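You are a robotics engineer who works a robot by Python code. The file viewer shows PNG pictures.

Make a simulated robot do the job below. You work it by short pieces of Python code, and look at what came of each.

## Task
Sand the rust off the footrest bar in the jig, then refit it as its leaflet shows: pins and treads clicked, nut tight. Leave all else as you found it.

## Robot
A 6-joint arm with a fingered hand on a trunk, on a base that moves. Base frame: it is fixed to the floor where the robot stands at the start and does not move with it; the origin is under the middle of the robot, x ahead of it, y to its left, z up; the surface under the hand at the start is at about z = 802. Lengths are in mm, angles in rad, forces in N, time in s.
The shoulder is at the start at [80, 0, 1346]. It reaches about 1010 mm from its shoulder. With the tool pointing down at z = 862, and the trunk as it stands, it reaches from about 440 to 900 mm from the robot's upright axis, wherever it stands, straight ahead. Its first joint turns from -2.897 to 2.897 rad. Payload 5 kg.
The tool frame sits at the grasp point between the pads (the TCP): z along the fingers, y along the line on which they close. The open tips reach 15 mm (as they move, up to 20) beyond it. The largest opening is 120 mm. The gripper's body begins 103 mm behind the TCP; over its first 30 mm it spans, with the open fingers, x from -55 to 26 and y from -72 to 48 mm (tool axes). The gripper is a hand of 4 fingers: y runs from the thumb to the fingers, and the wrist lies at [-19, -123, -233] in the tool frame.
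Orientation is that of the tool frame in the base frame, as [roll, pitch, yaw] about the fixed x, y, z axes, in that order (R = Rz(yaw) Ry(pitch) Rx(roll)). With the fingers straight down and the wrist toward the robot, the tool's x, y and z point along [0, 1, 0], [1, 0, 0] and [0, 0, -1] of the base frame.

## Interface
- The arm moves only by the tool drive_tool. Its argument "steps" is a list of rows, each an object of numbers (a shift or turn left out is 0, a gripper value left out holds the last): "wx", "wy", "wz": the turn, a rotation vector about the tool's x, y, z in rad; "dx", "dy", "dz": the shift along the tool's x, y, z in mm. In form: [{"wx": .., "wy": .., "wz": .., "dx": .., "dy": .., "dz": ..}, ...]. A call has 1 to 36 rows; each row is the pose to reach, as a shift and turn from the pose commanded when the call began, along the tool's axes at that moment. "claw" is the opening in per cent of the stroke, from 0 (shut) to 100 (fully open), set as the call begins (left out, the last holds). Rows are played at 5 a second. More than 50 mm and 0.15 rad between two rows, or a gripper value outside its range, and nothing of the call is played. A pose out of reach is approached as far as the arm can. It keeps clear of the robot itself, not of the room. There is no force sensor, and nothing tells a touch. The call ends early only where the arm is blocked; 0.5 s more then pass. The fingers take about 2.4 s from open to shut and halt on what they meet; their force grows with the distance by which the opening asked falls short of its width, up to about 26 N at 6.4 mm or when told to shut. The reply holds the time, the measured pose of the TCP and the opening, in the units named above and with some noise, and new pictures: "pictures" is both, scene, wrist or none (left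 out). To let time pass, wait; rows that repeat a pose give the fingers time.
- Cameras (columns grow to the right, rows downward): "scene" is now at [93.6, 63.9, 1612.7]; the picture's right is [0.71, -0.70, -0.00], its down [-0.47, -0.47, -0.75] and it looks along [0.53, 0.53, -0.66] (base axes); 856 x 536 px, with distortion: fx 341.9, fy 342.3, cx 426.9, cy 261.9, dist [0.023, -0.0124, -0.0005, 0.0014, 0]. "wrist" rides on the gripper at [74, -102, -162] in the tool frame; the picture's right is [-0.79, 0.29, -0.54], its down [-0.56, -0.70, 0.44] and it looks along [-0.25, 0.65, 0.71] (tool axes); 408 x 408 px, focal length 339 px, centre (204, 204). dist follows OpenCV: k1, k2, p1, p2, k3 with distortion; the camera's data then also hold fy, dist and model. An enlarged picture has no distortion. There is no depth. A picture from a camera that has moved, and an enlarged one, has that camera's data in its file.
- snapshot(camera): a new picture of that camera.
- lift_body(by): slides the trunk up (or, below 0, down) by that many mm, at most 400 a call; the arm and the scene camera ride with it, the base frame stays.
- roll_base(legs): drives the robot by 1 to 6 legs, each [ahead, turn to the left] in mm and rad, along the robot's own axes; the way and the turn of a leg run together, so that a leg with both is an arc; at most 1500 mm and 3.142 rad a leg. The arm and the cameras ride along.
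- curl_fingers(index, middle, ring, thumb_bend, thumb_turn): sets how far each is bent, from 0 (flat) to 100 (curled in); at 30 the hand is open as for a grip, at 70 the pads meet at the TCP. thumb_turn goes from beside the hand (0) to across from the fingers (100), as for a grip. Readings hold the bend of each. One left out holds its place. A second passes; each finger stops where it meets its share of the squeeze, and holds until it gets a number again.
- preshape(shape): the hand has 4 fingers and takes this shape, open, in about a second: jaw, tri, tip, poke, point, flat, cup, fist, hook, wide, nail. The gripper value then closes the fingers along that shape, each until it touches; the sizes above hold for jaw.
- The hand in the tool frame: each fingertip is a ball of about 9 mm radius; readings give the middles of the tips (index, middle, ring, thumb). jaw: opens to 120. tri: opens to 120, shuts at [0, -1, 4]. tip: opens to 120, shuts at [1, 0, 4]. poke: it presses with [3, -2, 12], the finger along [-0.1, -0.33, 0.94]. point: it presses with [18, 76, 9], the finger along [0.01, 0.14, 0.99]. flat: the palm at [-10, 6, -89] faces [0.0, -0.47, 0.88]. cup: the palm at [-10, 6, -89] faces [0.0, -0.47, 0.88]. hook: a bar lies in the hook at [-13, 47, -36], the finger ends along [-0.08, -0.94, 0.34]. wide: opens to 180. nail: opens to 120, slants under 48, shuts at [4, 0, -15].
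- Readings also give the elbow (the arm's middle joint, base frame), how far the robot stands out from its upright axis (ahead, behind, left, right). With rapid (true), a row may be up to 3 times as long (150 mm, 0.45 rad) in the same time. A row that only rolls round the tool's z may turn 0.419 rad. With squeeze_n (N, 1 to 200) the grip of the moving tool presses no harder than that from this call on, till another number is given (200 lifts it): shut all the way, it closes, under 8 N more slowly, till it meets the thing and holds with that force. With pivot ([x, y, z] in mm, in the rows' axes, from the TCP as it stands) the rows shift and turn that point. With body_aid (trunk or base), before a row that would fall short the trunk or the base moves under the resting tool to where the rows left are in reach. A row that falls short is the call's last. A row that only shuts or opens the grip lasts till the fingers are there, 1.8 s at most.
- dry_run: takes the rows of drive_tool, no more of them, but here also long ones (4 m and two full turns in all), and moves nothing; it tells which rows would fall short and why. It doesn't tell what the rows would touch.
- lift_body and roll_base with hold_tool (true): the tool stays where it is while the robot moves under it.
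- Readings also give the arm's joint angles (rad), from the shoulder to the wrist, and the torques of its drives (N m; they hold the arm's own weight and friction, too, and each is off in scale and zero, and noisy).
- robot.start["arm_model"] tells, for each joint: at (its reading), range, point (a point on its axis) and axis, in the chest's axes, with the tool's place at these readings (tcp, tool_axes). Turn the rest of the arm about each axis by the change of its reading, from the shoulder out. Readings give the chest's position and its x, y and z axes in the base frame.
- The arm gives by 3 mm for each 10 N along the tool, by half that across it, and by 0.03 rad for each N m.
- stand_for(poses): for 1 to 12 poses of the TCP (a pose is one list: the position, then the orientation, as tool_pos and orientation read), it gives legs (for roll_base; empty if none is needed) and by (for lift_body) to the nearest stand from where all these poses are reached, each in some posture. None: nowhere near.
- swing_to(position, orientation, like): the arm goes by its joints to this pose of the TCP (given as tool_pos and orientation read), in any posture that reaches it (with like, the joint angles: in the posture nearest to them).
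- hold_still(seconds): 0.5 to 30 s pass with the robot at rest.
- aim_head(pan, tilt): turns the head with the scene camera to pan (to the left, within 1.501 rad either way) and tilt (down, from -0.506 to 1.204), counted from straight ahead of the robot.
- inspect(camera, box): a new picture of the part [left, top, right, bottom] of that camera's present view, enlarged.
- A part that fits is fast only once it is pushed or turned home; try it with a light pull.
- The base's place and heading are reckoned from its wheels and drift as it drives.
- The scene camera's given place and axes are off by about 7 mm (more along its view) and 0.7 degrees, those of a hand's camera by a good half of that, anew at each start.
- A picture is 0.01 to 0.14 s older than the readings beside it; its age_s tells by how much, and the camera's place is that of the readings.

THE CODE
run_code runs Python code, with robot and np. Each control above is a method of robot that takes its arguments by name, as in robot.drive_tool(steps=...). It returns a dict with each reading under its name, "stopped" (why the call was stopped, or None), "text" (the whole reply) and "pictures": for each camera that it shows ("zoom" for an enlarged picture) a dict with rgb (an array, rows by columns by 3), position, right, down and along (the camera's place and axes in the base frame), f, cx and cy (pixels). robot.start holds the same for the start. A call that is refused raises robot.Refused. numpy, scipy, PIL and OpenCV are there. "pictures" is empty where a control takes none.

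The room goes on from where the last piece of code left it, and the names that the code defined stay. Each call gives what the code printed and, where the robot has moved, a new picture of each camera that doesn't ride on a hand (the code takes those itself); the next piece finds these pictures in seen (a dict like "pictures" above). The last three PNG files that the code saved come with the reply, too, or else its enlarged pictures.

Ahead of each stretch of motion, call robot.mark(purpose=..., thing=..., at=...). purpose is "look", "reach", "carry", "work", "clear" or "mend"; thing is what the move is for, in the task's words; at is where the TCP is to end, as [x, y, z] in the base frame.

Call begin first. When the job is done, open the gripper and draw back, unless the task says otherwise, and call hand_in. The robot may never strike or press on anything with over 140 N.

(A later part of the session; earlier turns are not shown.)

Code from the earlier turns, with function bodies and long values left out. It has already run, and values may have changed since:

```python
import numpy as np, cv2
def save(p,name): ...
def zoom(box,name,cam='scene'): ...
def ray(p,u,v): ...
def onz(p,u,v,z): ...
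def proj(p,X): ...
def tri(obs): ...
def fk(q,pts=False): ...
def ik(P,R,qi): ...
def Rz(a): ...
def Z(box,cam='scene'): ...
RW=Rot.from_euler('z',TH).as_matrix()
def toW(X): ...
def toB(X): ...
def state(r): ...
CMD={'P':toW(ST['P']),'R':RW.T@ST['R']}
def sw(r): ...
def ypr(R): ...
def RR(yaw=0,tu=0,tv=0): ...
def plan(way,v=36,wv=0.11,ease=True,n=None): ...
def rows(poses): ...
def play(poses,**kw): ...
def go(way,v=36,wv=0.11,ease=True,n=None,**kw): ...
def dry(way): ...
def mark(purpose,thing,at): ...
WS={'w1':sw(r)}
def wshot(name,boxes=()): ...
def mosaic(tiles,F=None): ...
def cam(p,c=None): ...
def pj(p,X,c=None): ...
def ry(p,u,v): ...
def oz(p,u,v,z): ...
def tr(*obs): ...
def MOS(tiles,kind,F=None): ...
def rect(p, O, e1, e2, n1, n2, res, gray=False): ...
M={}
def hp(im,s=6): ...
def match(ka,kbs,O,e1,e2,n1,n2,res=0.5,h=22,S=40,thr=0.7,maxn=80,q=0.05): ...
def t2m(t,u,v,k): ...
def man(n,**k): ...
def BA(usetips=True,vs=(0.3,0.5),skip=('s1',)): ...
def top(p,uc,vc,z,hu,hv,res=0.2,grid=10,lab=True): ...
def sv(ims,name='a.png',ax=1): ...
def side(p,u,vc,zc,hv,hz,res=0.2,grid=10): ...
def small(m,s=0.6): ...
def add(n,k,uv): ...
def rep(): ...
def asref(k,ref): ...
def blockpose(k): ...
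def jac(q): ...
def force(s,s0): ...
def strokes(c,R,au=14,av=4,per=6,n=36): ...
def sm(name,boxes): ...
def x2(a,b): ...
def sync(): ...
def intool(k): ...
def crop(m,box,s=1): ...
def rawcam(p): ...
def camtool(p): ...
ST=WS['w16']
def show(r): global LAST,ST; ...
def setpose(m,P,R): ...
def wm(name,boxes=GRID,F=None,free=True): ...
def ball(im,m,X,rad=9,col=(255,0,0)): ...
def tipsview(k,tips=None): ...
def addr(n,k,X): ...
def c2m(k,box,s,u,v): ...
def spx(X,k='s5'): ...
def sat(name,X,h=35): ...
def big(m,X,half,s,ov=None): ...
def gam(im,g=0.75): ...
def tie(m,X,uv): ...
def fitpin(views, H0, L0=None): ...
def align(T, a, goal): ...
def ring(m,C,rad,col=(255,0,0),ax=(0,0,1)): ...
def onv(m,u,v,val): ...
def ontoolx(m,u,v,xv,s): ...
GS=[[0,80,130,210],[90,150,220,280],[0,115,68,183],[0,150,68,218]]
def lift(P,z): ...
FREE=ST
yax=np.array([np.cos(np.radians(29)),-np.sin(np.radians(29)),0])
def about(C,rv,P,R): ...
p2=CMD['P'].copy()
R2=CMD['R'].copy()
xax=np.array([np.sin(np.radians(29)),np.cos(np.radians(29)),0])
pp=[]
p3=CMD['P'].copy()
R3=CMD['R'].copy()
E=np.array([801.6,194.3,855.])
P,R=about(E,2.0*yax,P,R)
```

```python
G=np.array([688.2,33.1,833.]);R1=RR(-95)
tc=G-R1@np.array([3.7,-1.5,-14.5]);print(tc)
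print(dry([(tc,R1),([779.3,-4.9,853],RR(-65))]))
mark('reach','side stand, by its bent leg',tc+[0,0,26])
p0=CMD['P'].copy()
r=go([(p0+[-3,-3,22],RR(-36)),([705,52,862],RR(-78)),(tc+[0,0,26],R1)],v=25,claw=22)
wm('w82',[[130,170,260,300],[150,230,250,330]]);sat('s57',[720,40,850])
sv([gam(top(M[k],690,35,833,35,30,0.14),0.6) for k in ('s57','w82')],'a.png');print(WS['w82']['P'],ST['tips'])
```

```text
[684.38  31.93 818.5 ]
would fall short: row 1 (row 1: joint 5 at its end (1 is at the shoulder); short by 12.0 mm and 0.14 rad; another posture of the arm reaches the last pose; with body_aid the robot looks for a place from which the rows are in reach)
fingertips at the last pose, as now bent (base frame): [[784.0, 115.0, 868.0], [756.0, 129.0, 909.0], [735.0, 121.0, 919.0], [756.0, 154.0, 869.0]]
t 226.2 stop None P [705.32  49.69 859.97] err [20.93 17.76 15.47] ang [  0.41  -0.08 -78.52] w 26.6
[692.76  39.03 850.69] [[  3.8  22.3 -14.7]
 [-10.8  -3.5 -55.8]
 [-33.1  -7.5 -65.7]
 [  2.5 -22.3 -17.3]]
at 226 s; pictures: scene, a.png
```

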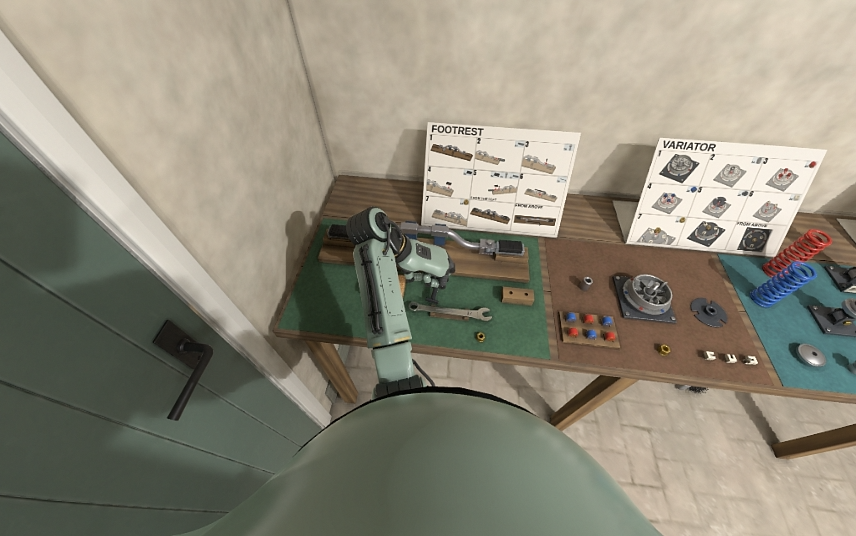

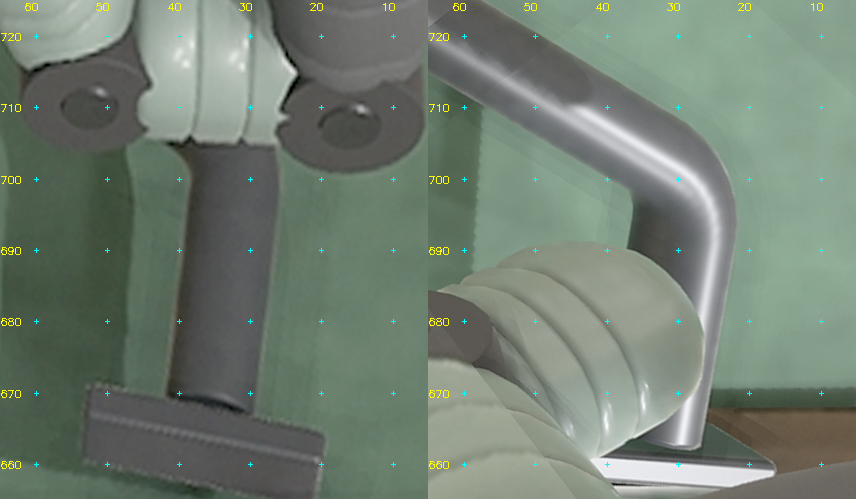

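```python
print(LAST['text'])
def chestT():
    C=np.array(LAST['chest position']);A=np.array(LAST['chest axes']).T;return C,A
def ikW(P,R,qi):
    C,A=chestT();return ik(A.T@(RW@np.array(P,float)-C),A.T@RW@R,qi)
q=ST['q'].copy()
for yaw in (-78,-70,-60,-45,-30,0,30,60,90,120):
    q,e=ikW([684.4,32,818.5],RR(yaw),q);print(yaw,q,round(e,1))
```

```text
time: 226.2
tool_pos: [685.1, 173.4, 860.0]
orientation: [3.141, -0.008, 0.379]
gripper_width: 26.6
shape: nail
bend: [71.0, 93.0, 95.0, 48.0, 100.0]
fingertips: [[3.8, 22.3, -14.7], [-10.8, -3.5, -55.8], [-33.1, -7.5, -65.7], [2.5, -22.3, -17.3]]
joint angles: [-0.356, 0.37, 0.0, 1.649, -0.719, -2.009, 1.408]
joint torques: [-0.07, 20.05, 0.88, 8.5, -1.2, 0.3, -0.06]
elbow: [340.9, 113.3, 981.0]
out of reach, approached as far as the arm can: row 12 (row 12: joint 5 at its end (1 is at the shoulder); short by 4.0 mm and 0.052 rad)
joints allow a turn about the tool's z of: [0.0, -2.967]
trunk travel left (down, up): [-625.0, 215.0]
robot x, y, heading: [104.3, 7.4, 0.18]
stands out: [665.0, 296.0, 338.0, 338.0]
chest position: [104.5, 8.5, 1344.9]
chest axes: [[0.9843, 0.1764, -0.0002], [-0.1764, 0.9843, -0.0001], [0.0001, 0.0001, 1.0]]
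head pan, tilt: [0.12, 0.918]
-78 [-0.34  0.28  0.    1.66 -0.69 -1.94  1.44] 0.0
-70 [-0.33  0.24  0.    1.71 -0.68 -1.87  1.32] 0.0
-60 [-0.32  0.19  0.    1.78 -0.65 -1.77  1.16] 0.0
-45 [-0.28  0.13  0.    1.87 -0.56 -1.64  0.93] 0.0
-30 [-0.22  0.08  0.    1.93 -0.42 -1.51  0.66] 0.0
0 [-0.06  0.04  0.    1.98 -0.04 -1.37  0.06] 0.0
30 [ 0.09  0.1   0.    1.9   0.36 -1.46 -0.55] 0.0
60 [ 0.16  0.24  0.    1.73  0.6  -1.68 -1.05] 0.0
90 [ 0.15  0.39  0.    1.49  0.68 -1.91 -1.5 ] 0.0
120 [ 0.1   0.51  0.    1.26  0.62 -2.01 -1.95] 28.7
at 226 s; pictures: none, as the robot has not moved
```

```python
CMD['P']=ST['P'].copy();CMD['R']=RR(-78.5,0.3,0)
def yrange(P,h,lim=1.98):
    C,A=chestT();C=C+[0,0,h];out=[]
    for sgn in (-1,1):
        q=np.array([0,0.2,0,1.8,0,-1.4,0]);last=None
        for yaw in range(0,181,5):
            q,e=ik(A.T@(RW@np.array(P,float)-C),A.T@RW@RR(sgn*yaw),q)
            if e>0.3 or abs(q[5])>lim or q[3]<0.25 or abs(q[6])>2.95: break
            last=sgn*yaw
        out.append(last)
    return out
for h in (0,60,100,140,180):
    print(h,{n:yrange(P,h) for n,P in dict(leg=(684,32,845),legend=(779,-5,855),stud=(802,194,850),studhi=(802,194,885),nut=(590,-93,800),span=(650,0,825),sp90=(700,194,880),sp150=(750,285,880)).items()})
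```

```text
0 {'leg': [-75, 90], 'legend': [-95, 120], 'stud': [-100, 115], 'studhi': [-105, 125], 'nut': [-90, 70], 'span': [-80, 85], 'sp90': [-55, 110], 'sp150': [-75, 140]}
60 {'leg': [-90, 110], 'legend': [-135, 120], 'stud': [-85, 105], 'studhi': [-95, 110], 'nut': [-105, 90], 'span': [-95, 105], 'sp90': [-75, 130], 'sp150': [-90, 125]}
100 {'leg': [-105, 130], 'legend': [-125, 105], 'stud': [-75, 95], 'studhi': [-85, 105], 'nut': [-120, 105], 'span': [-105, 120], 'sp90': [-90, 170], 'sp150': [-80, 115]}
140 {'leg': [-155, 170], 'legend': [-110, 95], 'stud': [-65, 85], 'studhi': [-75, 95], 'nut': [-140, 135], 'span': [-130, 170], 'sp90': [-125, 150], 'sp150': [-70, 105]}
180 {'leg': [-145, 135], 'legend': [-95, 80], 'stud': [-50, 70], 'studhi': [-65, 80], 'nut': [-170, 155], 'span': [-160, 155], 'sp90': [-105, 130], 'sp150': [-60, 95]}
at 226 s; pictures: none, as the robot has not moved
```

```python
mark('reach','side stand, by its bent leg',tc+[0,0,26])
r=robot.lift_body(by=75,hold_tool=True);show(r);print(r['text'])
CMD['P']=ST['P'].copy()
t=dry([(tc+[0,0,26],R1),(tc,R1),([779.3,-4.9,853],RR(-65)),([779.3,-4.9,838],RR(-65))]);print(t)
if 'short' not in t:
    r=go([(tc+[0,0,26],R1)],v=20)
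    wm('w82',[[130,170,260,300],[150,230,250,330]])
    S2=robot.snapshot(camera='scene')['pictures']['scene']
    sat('s57',[720,40,850])
    sv([gam(top(M[k],690,35,833,35,30,0.14),0.6) for k in ('s57','w82')],'a.png');print(WS['w82']['P'],ST['tips'])
```

```text
t 227.9 stop None P [705.41  50.49 858.35] err [ 0.09  0.8  -1.62] ang [  0.34  -0.11 -78.4 ] w 26.6
time: 227.9
tool_pos: [685.1, 173.9, 858.0]
orientation: [3.14, -0.005, 0.383]
gripper_width: 26.6
shape: nail
bend: [71.0, 93.0, 95.0, 48.0, 100.0]
fingertips: [[3.8, 22.3, -14.7], [-10.8, -3.5, -55.8], [-33.1, -7.5, -65.7], [2.5, -22.3, -17.3]]
joint angles: [-0.356, 0.328, 0.0, 1.489, -0.67, -1.854, 1.545]
joint torques: [0.3, 19.0, 0.85, 9.23, -1.33, -0.01, -0.08]
elbow: [330.5, 105.7, 1051.2]
trunk travel left (down, up): [-700.0, 140.0]
robot x, y, heading: [104.3, 7.4, 0.18]
stands out: [665.0, 296.0, 338.0, 338.0]
chest position: [104.9, 8.4, 1418.9]
chest axes: [[0.9843, 0.1764, -0.0001], [-0.1764, 0.9843, -0.0001], [0.0001, 0.0001, 1.0]]
head pan, tilt: [0.12, 0.918]
every row is in reach
fingertips at the last pose, as now bent (base frame): [[784.0, 116.0, 855.0], [756.0, 129.0, 896.0], [736.0, 120.0, 905.0], [757.0, 153.0, 857.0]]
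t 229.4 stop None P [684.29  31.22 846.52] err [-0.09 -0.71  2.02] ang [ -0.12  -0.1  -95.09] w 26.6
[684.35  31.64 845.31] [[  3.8  22.3 -14.7]
 [-10.8  -3.5 -55.8]
 [-33.1  -7.5 -65.7]
 [  2.5 -22.3 -17.3]]
at 229 s; pictures: scene, a.png
```

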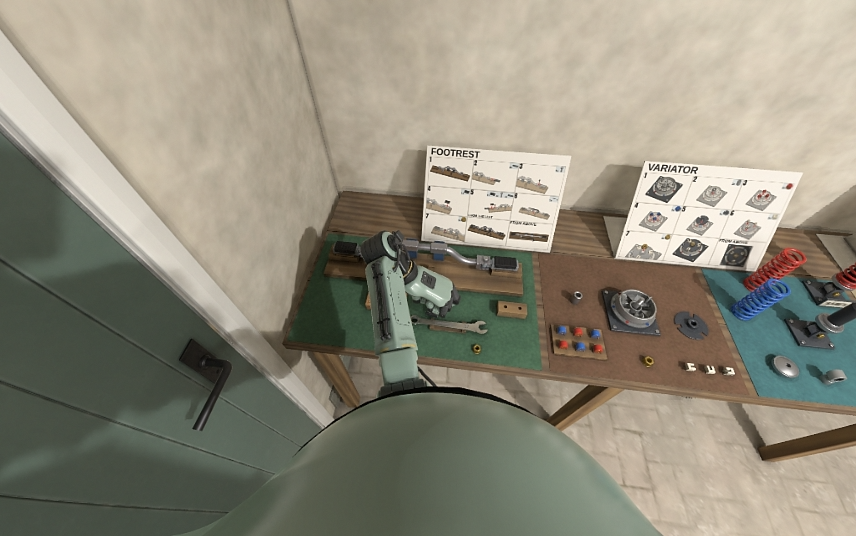

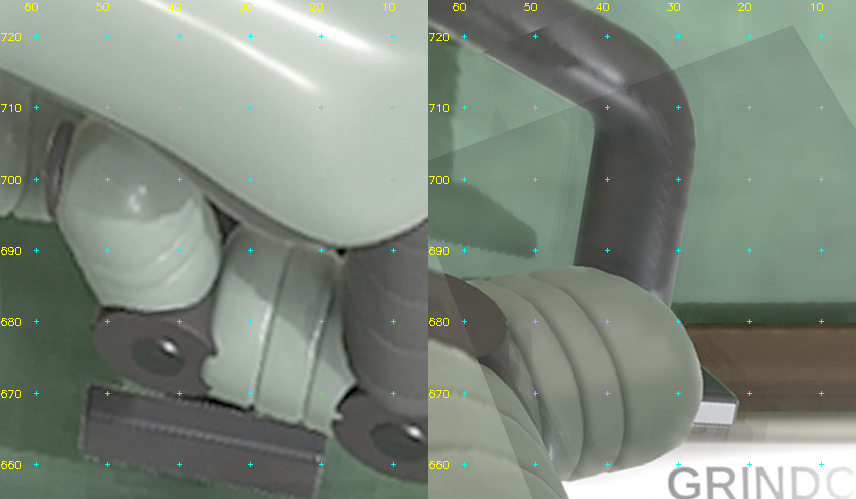

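```python
FREE=ST
G=np.array([690.5,33.3,829.5]);tc=G-R1@np.array([3.7,-1.0,-15.5])
tgt=CMD['P']+(tc-WS['w82']['P'])
mark('reach','side stand, by its bent leg',tgt)
r=go([(tgt+[0,0,10],None),(tgt,None)],v=10);print(force(ST,FREE))
wm('w83',[[130,170,260,300],[170,200,270,300]])
sv([gam(top(intool('w83'),0,5,15.5,30,30,0.12),0.6),gam(top(M['w83'],690,35,830,30,30,0.12),0.6)],'a.png');print(WS['w83']['P'],ST['tips'])
```

```text
t 230.9 stop None P [686.86  33.86 814.96] err [0.1  0.95 1.77] ang [ -0.18  -0.14 -95.  ] w 26.6
[-0.11  0.47  0.81]
[686.8   33.29 813.9 ] [[  3.8  22.3 -14.7]
 [-10.8  -3.5 -55.8]
 [-33.1  -7.5 -65.7]
 [  2.5 -22.3 -17.3]]
at 231 s; pictures: scene, a.png
```

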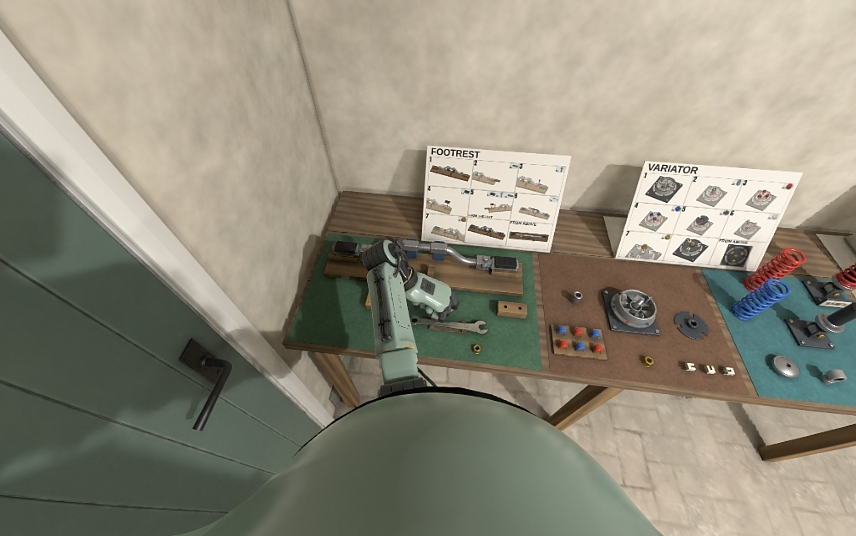

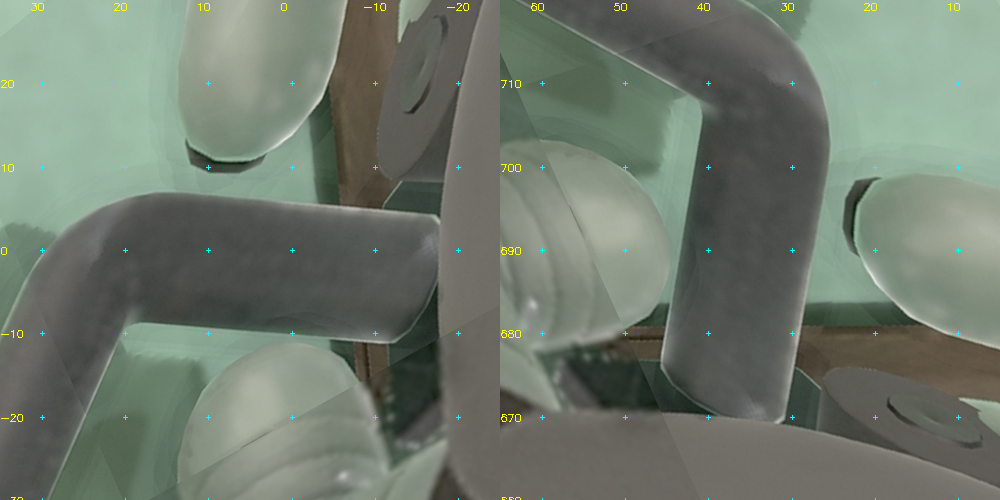

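```python
CMD['P']=CMD['P']+[0,0.2,1.6]
r=go([(CMD['P']+[0,-0.3,-3],None)],n=2)
r=go([(CMD['P'],None)],claw=0,squeeze_n=12,n=1);print(ST['tips'])
pg=CMD['P'].copy();Rg=CMD['R'].copy()
E=np.array([801.8,194.5,854.5])
Gc=pg+Rg@np.array([3.7,-1.3,-15]);dv=Gc-E;print(Gc,np.linalg.norm(dv),np.degrees(np.arctan2(-dv[0],-dv[1])))
mark('work','swing the side stand into its fork',pg+[0,0,38])
# raise: pitch about the eye and undo the roll
def standpose(pitch,roll,sw):
    P,R=about(E,-pitch*yax,pg,Rg);P,R=about(E,roll*xax,P,R);return about(E,[0,0,sw],P,R)
pp=[standpose(7.5*t,4*t,0) for t in np.linspace(0.15,1,6)]
print(pp[-1][0]-pg)
r=play(pp);print(ST['tips'],force(ST,FREE))
wm('w84',[[0,60,150,210],[130,170,260,300]]);sat('s58',[760,100,850])
sv([gam(crop(M['w84'],[0,0,300,330],0.5),0.7),gam(M['s58']['rgb'][:,100:800],0.7)],'a.png')
```

```text
t 231.7 stop None P [686.89  31.84 812.02] err [ 0.12 -0.97  0.22] ang [ -0.13  -0.09 -94.97] w 26.6
t 233.4 stop None P [686.32  31.88 812.13] err [-0.45 -0.93  0.34] ang [ -0.16  -0.05 -95.1 ] w 7.5
[[  6.4  11.2 -15.6]
 [-10.9  -4.3 -62.7]
 [-33.1  -7.4 -72.3]
 [  2.5 -14.9 -17.2]]
[690.56  33.78 826.79] 197.4114890386014 34.688515947844216
[-2.85 -2.86 27.69]
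t 235.1 stop None P [683.62  29.29 838.86] err [-0.29 -0.66 -0.63] ang [ -6.93  -5.12 -94.25] w 6.7
[[  6.4  11.5 -13.7]
 [-10.5  -2.8 -69. ]
 [-34.3  -5.4 -77.6]
 [  3.5 -16.2 -16.7]] [-0.59  1.6   3.79]
at 235 s; pictures: scene, a.png
```

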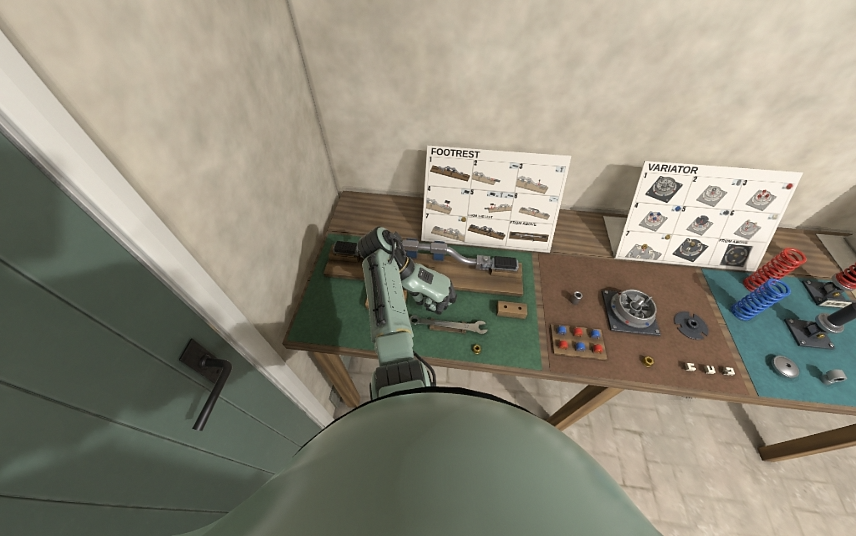

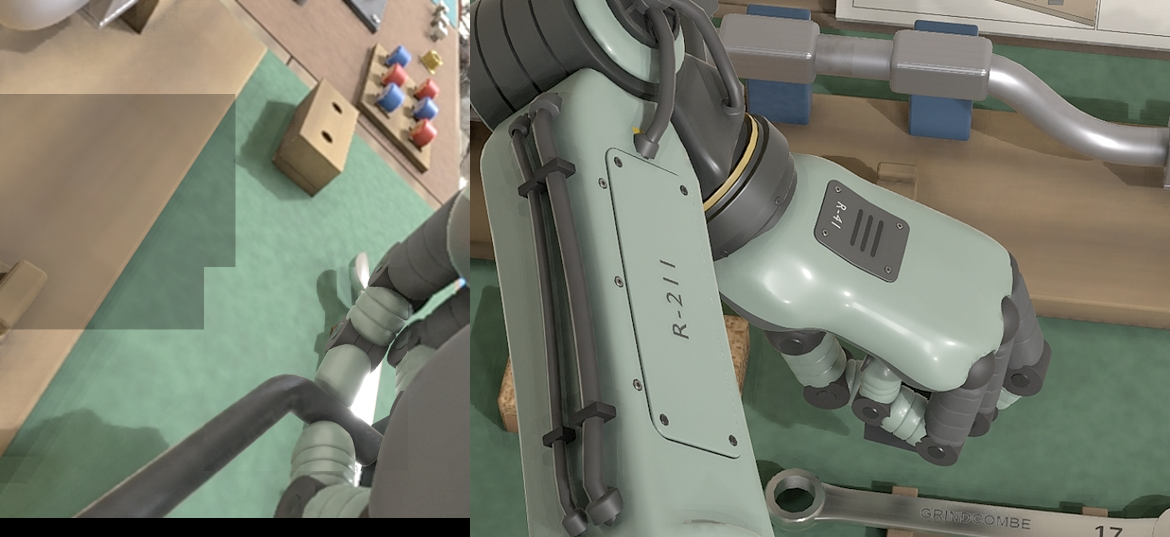

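```python
def standpose(pitch,roll,sw):
    P,R=about(E,-pitch*yax,pg,Rg);P,R=about(E,roll*xax,P,R);return about(E,[0,0,sw],P,R)
ts=np.linspace(0,1,13)[1:];ts=0.5*ts+0.5*(3*ts**2-2*ts**3)
pp=[standpose(7.5+4.6*min(1,t*1.6),4,29*t) for t in ts]
print(pp[-1][0],ypr(pp[-1][1]));t=dry(pp);print(t)
mark('work','swing the side stand into its fork',pp[-1][0])
if 'short' not in t: r=play(pp);print(ST['tips'],force(ST,FREE))
wm('w85',[[50,240,180,370],[130,200,260,330],[0,278,130,408]]);sat('s59',[780,60,850])
sv([gam(crop(M['w85'],[0,180,280,408],0.6),0.7),gam(M['s59']['rgb'][:,150:750],0.7)],'a.png')
```

```text
[779.6   -7.26 855.63] [ -8.67  -9.36 -64.86]
every row is in reach
fingertips at the last pose, as now bent (base frame): [[780.0, 128.0, 870.0], [760.0, 142.0, 924.0], [740.0, 132.0, 936.0], [762.0, 148.0, 869.0]]
t 237.8 stop None P [778.83  -8.57 855.88] err [-0.77 -1.32  0.26] ang [ -8.89  -9.35 -64.84] w 6.3
[[  6.1  12.5 -14. ]
 [-10.5  -2.8 -69. ]
 [-34.3  -5.4 -77.6]
 [  3.1 -15.2 -16.9]] [2.24 4.24 3.51]
at 238 s; pictures: scene, a.png
```

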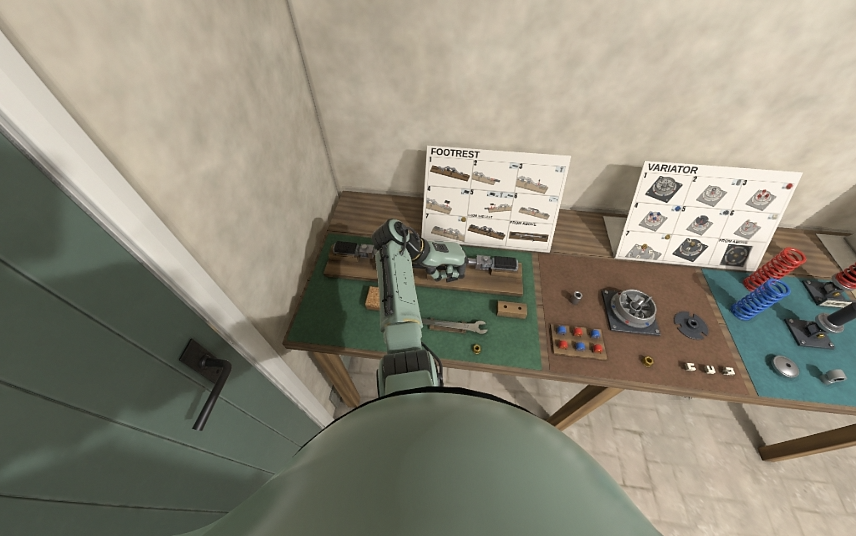

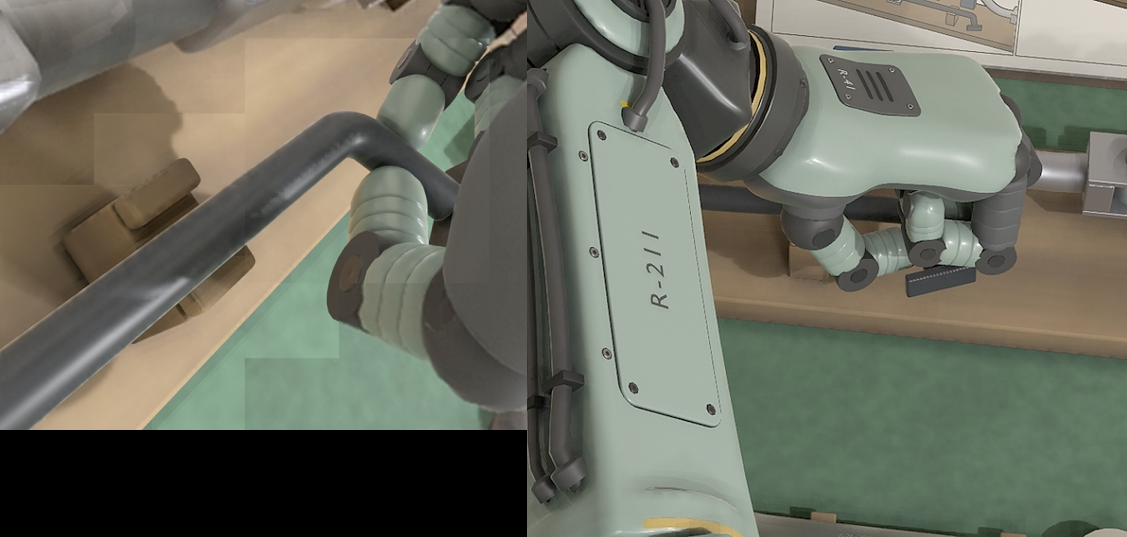

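```python
print(cam(M['w85'])[0])
sv([gam(top(M['w85'],802,50,854,25,35,0.15,grid=5),0.6),gam(top(M['w85'],802,50,864,25,35,0.15,grid=5),0.6),gam(top(M['s59'],802,80,865,25,35,0.15,grid=5),0.6)],'a.png')
```

```text
[814.99 145.33 984.81]
at 238 s; pictures: a.png
```

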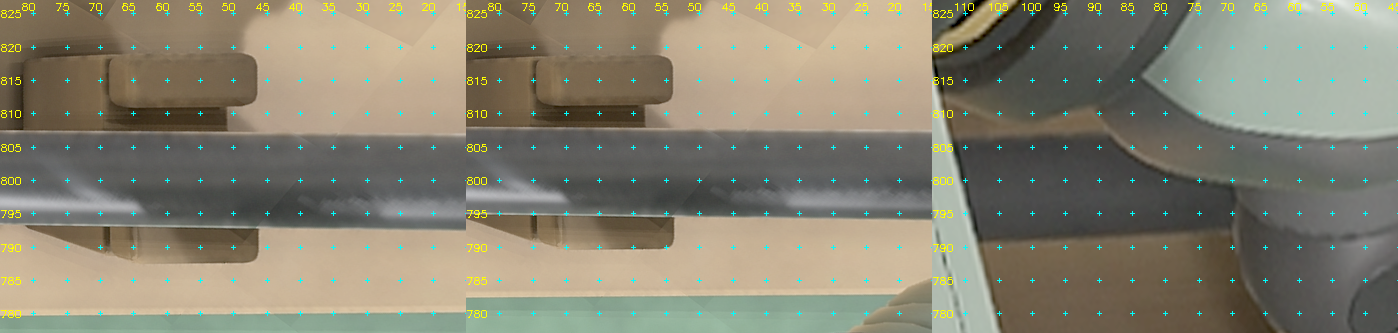

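```python
FREE=ST
pp=[standpose(a,4,b) for a,b in ((12.0,29.5),(11.4,29.9),(10.3,29.9),(9.2,29.9),(8.3,29.9),(7.7,29.9))]
mark('work','lay the side stand in its fork',pp[-1][0])
r=play(pp);print(ST['tips'],force(ST,FREE))
wm('w86',[[50,240,180,370],[130,200,260,330]],free=False);sat('s60',[780,60,850])
sv([gam(top(M['w86'],802,50,854,25,35,0.15,grid=5),0.6),gam(top(M['s60'],802,80,854.5,25,35,0.15,grid=5),0.6),gam(crop(M['w86'],[50,200,260,370],0.6),0.7)],'a.png')
```

```text
t 239.3 stop None P [781.37  -8.21 840.64] err [-0.31 -1.23  0.45] ang [ -7.17  -5.61 -64.34] w 6.6
[[  6.5  11.1 -13.8]
 [-10.5  -2.8 -69. ]
 [-34.3  -5.4 -77.6]
 [  4.  -15.6 -17. ]] [ 0.19 -0.86 -0.69]
at 239 s; pictures: scene, a.png
```

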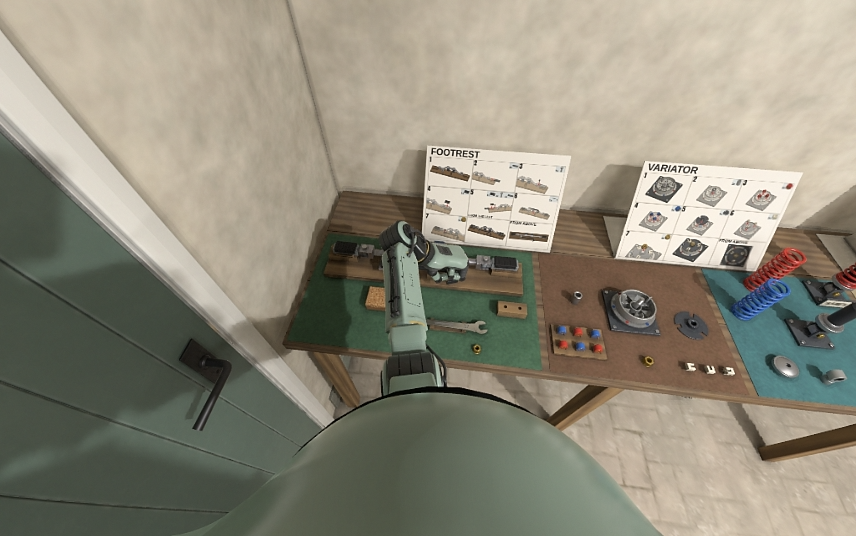

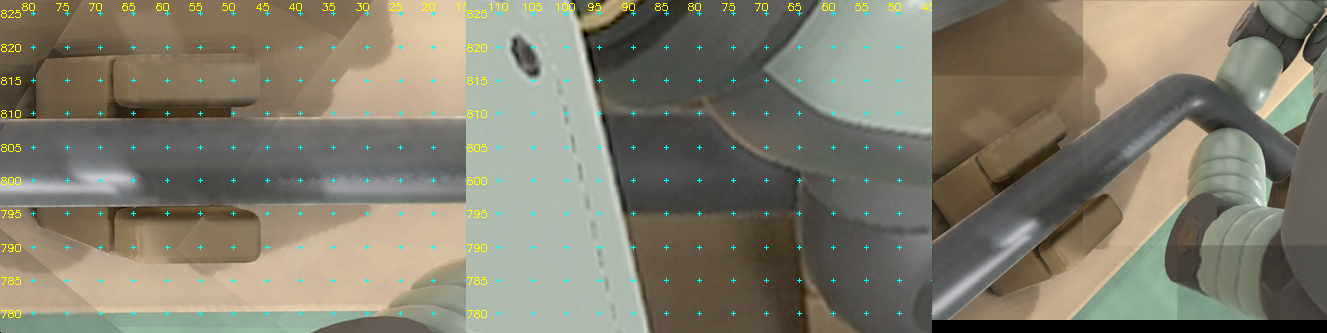

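```python
mark('clear','side stand',CMD['P'])
r=go([(CMD['P'],None)],claw=22,n=1)
sat('s61',[590,-93,810])
sv([gam(top(M[k],588,-93,817,17,15,0.08,grid=5),0.7) for k in ('s1','s5','s61')],'a.png')
sv([gam(side(M[k],588,-93,812,17,24,0.1,grid=5),0.7) for k in ('s1','s5','s61')],'b.png')
```

```text
t 241.0 stop None P [781.14  -6.74 840.42] err [-0.54  0.23  0.23] ang [ -7.04  -5.57 -64.3 ] w 27.4
at 241 s; pictures: scene, a.png, b.png
```

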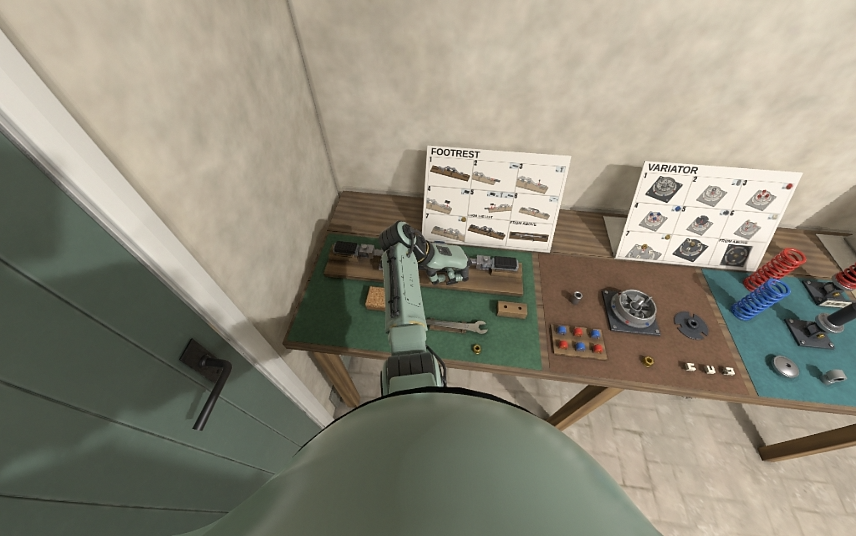

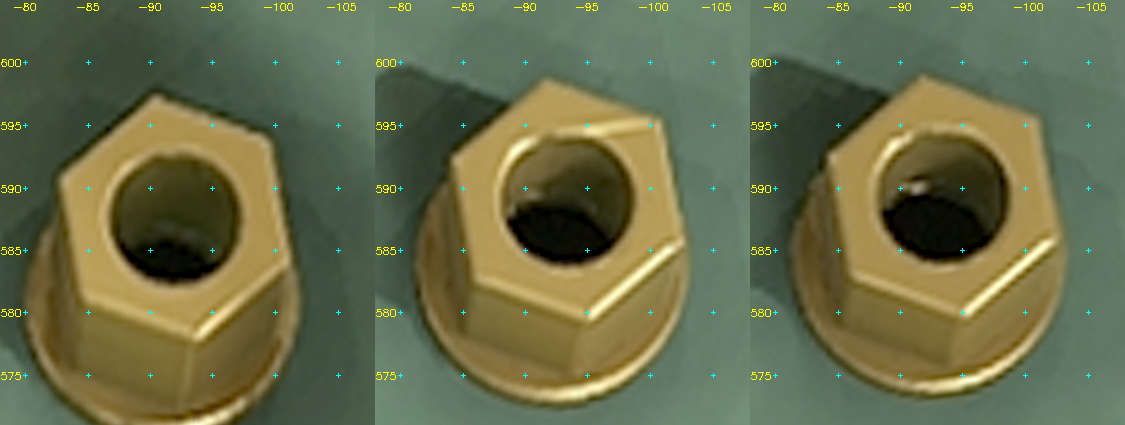

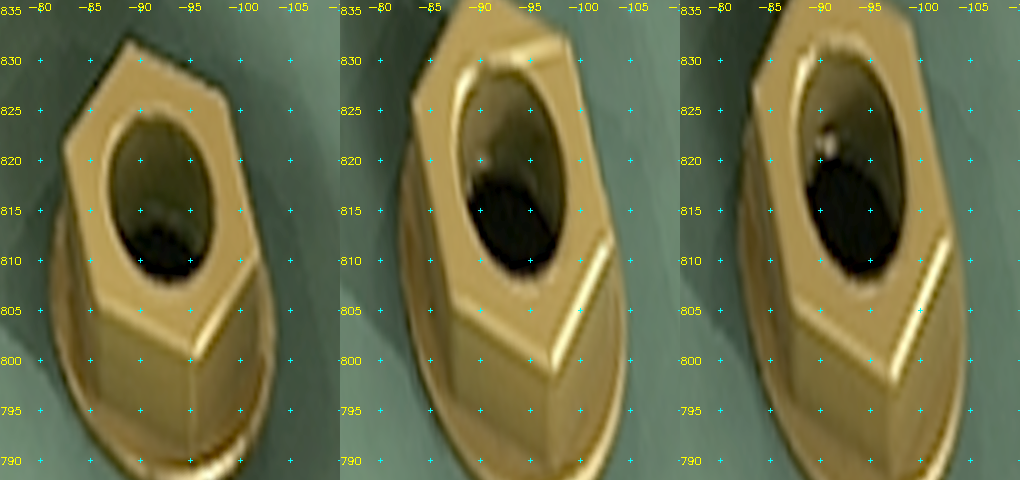

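```python
Rn=RR(-80,0,-3.5);NUT=np.array([590.2,-93.7,803.])
tc=NUT+[0,0,8.5]-Rn@np.array([3.6,-0.6,-16.3]);print(tc)
t=dry([(tc+[0,0,30],Rn),(tc,Rn)]);print(t)
mark('reach','nut',tc+[0,0,26])
p0=CMD['P'].copy()
if 'short' not in t:
    r=go([(p0+[-3,0,24],RR(-66,-4,-4)),([690,-55,865],RR(-74,-1,-3.5)),([600,-90,842],Rn),(tc+[0,0,26],Rn)],v=34,claw=27)
    wm('w87',[[130,200,260,330],[160,240,240,320]]);sat('s62',[790,120,850])
    sv([gam(top(M['w87'],590,-93,815,22,25,0.09,grid=5),0.7),gam(M['s62']['rgb'][:490,50:800],0.8)],'a.png');print(WS['w87']['P'],ST['tips'])
```

```text
[586.93 -95.89 795.27]
every row is in reach
fingertips at the last pose, as now bent (base frame): [[606.0, -11.0, 812.0], [581.0, 13.0, 851.0], [559.0, 8.0, 861.0], [589.0, 33.0, 810.0]]
t 243.7 stop None P [586.83 -98.13 821.64] err [-0.1  -2.24  0.37] ang [ -0.08  -3.3  -79.83] w 32.2
[586.89 -96.79 821.42] [[  3.7  24.9 -15.2]
 [-11.   -4.6 -55.4]
 [-33.4  -8.1 -65.6]
 [  2.9 -25.7 -15.6]]
at 244 s; pictures: scene, a.png
```

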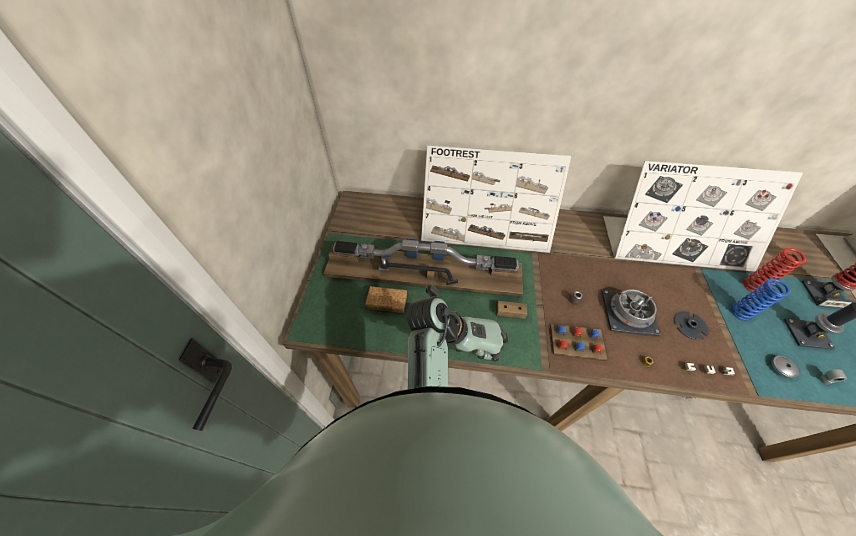

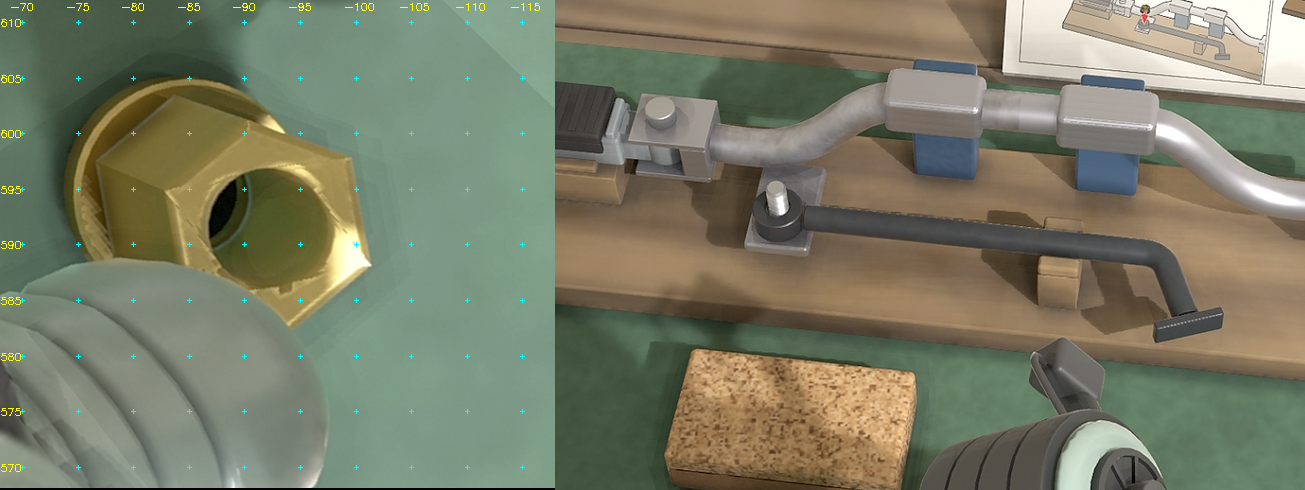

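```python
FREE=ST
tc=np.array([591.4,-92.0,811.])-Rn@np.array([3.5,-0.5,-16.3])
tgt=CMD['P']+(tc-WS['w87']['P']);print(tgt)
mark('reach','nut',tgt)
r=go([(tgt+[0,0,9],None),(tgt,None)],v=9);print(force(ST,FREE),ST['tips'])
GN=[[160,190,270,300],[180,215,248,283]]
wm('w88',GN,free=False)
sv([gam(top(intool('w88'),0,3,20,26,22,0.09,grid=5),0.7)],'a.png')
```

```text
[588.25 -93.18 794.61]
t 244.8 stop None P [587.41 -93.79 797.08] err [-0.84 -0.61  2.47] ang [ -0.08  -3.42 -79.8 ] w 32.7
[ 1.32 -1.64 -5.55] [[  3.7  24.9 -15.2]
 [-11.   -4.6 -55.4]
 [-33.4  -8.1 -65.6]
 [  2.  -26.7 -16.7]]
at 245 s; pictures: scene, a.png
```

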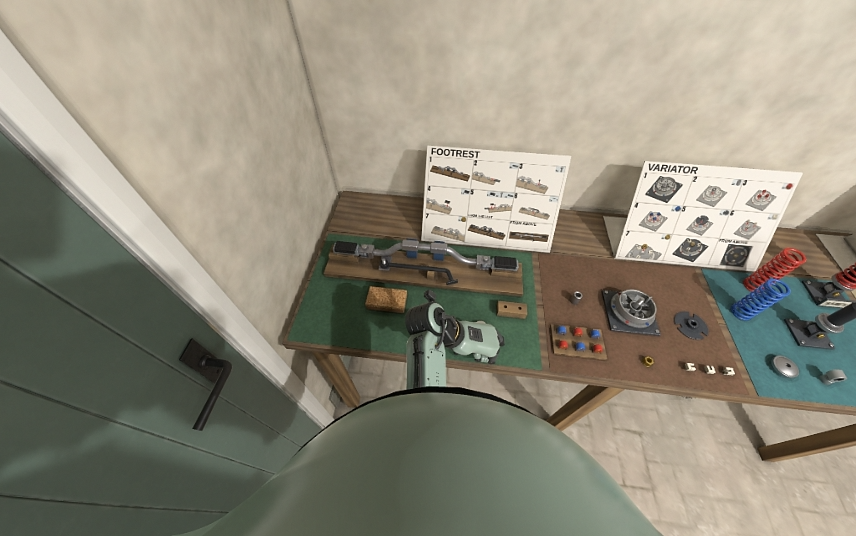

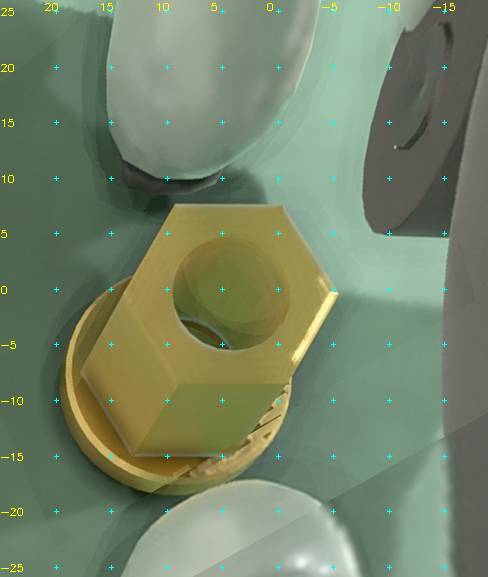

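```python
r=go([(CMD['P']+[0,-0.5,0.8],None)],claw=0,squeeze_n=6,n=1);print(ST['tips'],force(ST,FREE))
wm('w89',GN,free=False)
mark('carry','nut',CMD['P']+[0,0,16])
r=go([(CMD['P']+[0,0,16],None)],n=3,ease=False);print(ST['tips'])
wm('w90',GN)
sv([gam(top(intool(k),0,3,18,26,22,0.09,grid=5),0.7) for k in ('w89','w90')],'a.png')
```

```text
t 246.5 stop None P [587.85 -93.47 796.11] err [-0.4   0.22  0.7 ] ang [ -0.12  -3.34 -79.78] w 14.5
[[  5.1  14.7 -13.9]
 [-11.9  -4.9 -62.7]
 [-32.4  -8.5 -72.1]
 [  3.3 -20.2 -16.8]] [ 0.8  -1.82 -4.3 ]
t 247.5 stop None P [588.11 -93.77 811.92] err [-0.14 -0.08  0.51] ang [ -0.13  -3.38 -79.87] w 14.0
[[  5.1  14.7 -13.9]
 [-11.4  -3.3 -68.5]
 [-32.5  -5.1 -77.2]
 [  3.3 -20.2 -16.8]]
at 247 s; pictures: scene, a.png
```

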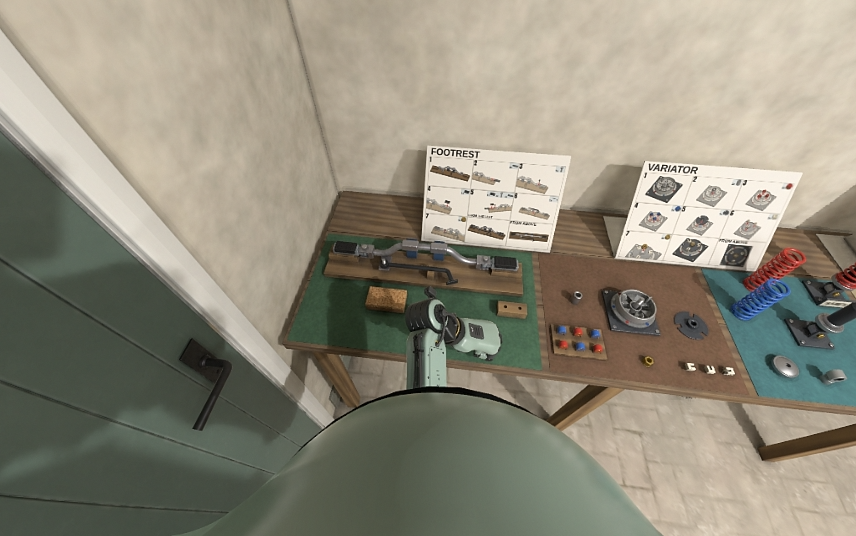

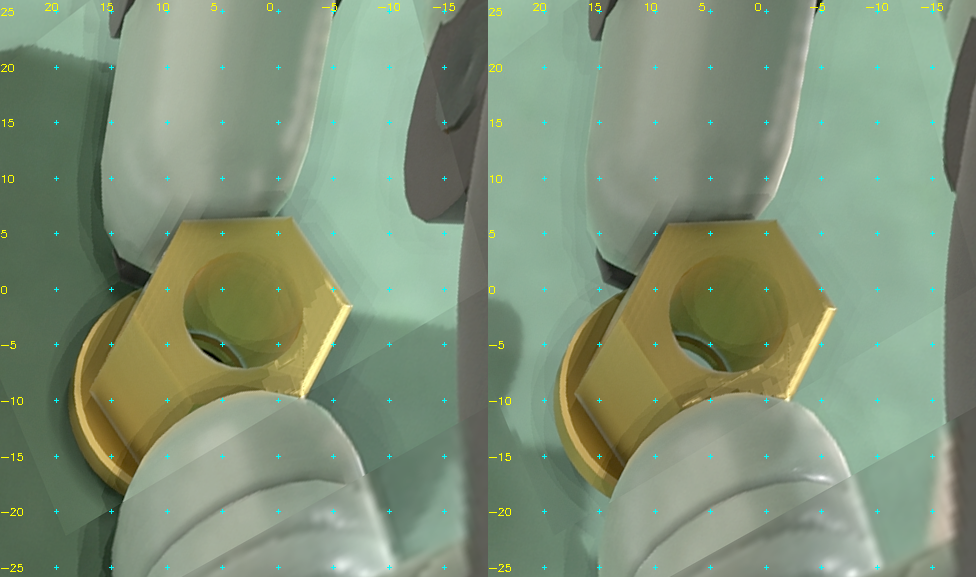

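```python
NT=np.array([3.8,-2.8,-19.0]);down_t=Rn.T@np.array([0,0,-1.]);NB=NT+12*down_t;print(NB)
def Rt(y): return RR(y,0,-3.5)
STUD=np.array([801.8,194.5,876.0])
def nutpose(y,zb,c=None): 
    c=STUD if c is None else c
    return np.array([c[0],c[1],zb])-Rt(y)@NB,Rt(y)
way=[([600,-70,850],Rt(-60)),([680,70,890],Rt(15)),([770,180,892],Rt(80)),nutpose(95,883)]
pp=plan(way,v=36,wv=0.13);t=dry(pp);print(len(pp),t,dry([nutpose(95,872),nutpose(20,870)]))
mark('carry','nut',way[-1][0])
if 'short' not in t:
    r=play(pp,squeeze_n=9);print(ST['tips'])
    wm('w91',GN+[[130,230,230,330]]);sat('s63',[802,194,880])
    Bs=big(M['s63'],STUD+[0,0,5],55,5.5);Bw=big(M['w91'],STUD+[0,0,4],200,1.5)
    sv([gam(Bs['rgb'],0.8),gam(Bw['rgb'],0.8)])
```

```text
[ 3.8  -3.53 -7.02]
32 every row is in reach
fingertips at the last pose, as now bent (base frame): [[748.0, 350.0, 891.0], [769.0, 333.0, 945.0], [791.0, 337.0, 954.0], [759.0, 316.0, 892.0]] every row is in reach
fingertips at the last pose, as now bent (base frame): [[769.0, 343.0, 878.0], [759.0, 318.0, 932.0], [768.0, 298.0, 941.0], [740.0, 323.0, 879.0]]
t 254.3 stop None P [805.72 199.22 875.71] err [ 0.48  0.45 -0.5 ] ang [ 0.29 -3.61 95.24] w 12.3
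[[  5.3  13.8 -14.2]
 [-11.4  -3.3 -68.5]
 [-32.5  -5.1 -77.2]
 [  3.9 -20.3 -15.6]]
at 254 s; pictures: scene, a.png
```

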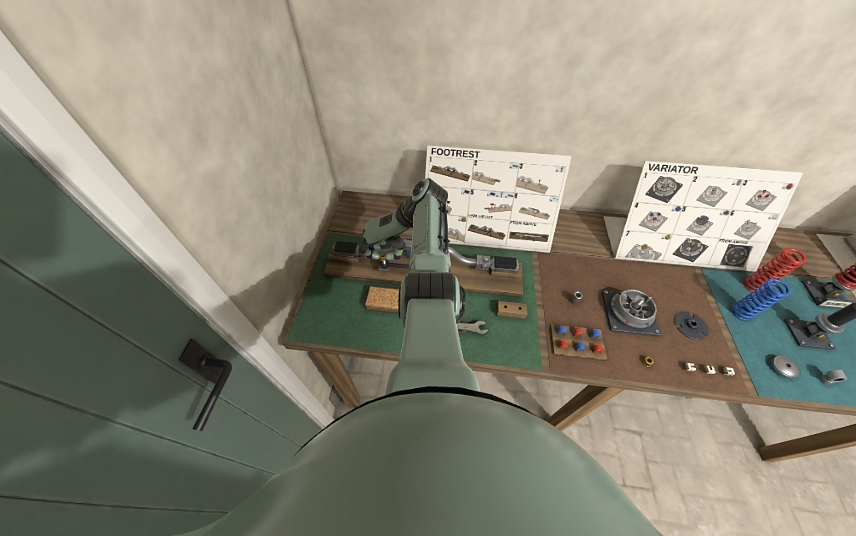

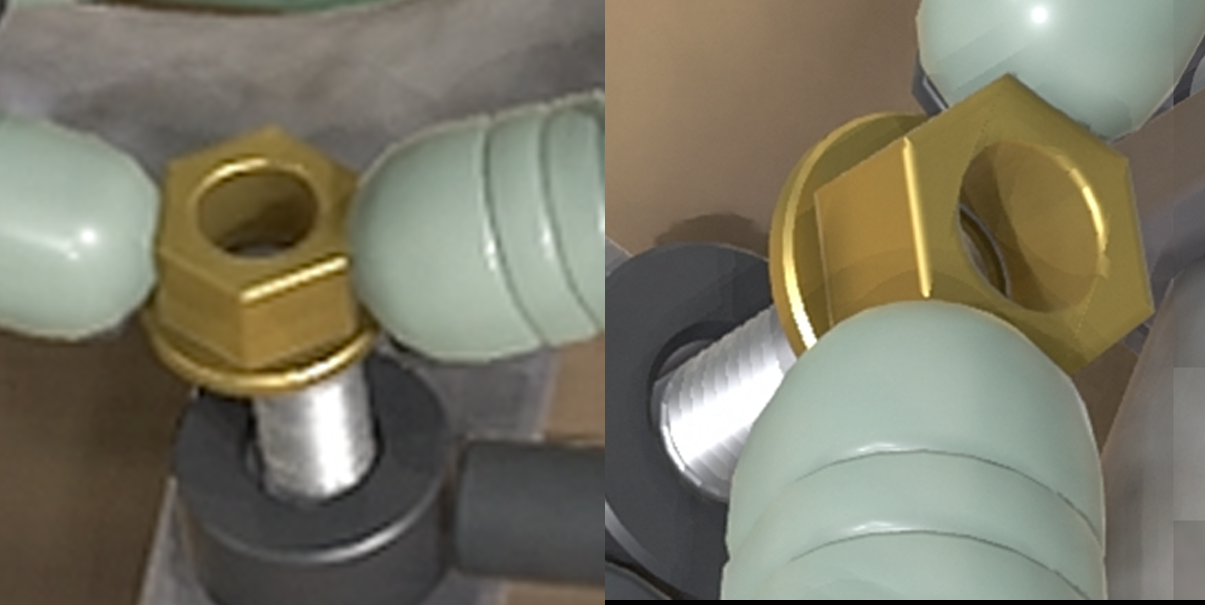

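```python
sat('s64',STUD+[0,0,5]); wm('w92',GN)
Bs=big(M['s64'],STUD+[0,0,5],55,7);Bw=big(M['w92'],STUD+[0,0,6],200,2)
sv([Bs['rgb'],Bw['rgb']],'a.png')
sv(robot.snapshot(camera='wrist')['pictures']['wrist']['rgb'],'b.png')
print(cam(M['s64'])[0],cam(M['w92'])[0])
```

```text
[ 208.61    0.02 1672.43] [ 743.22   82.01 1030.4 ]
at 254 s; pictures: a.png, b.png
```

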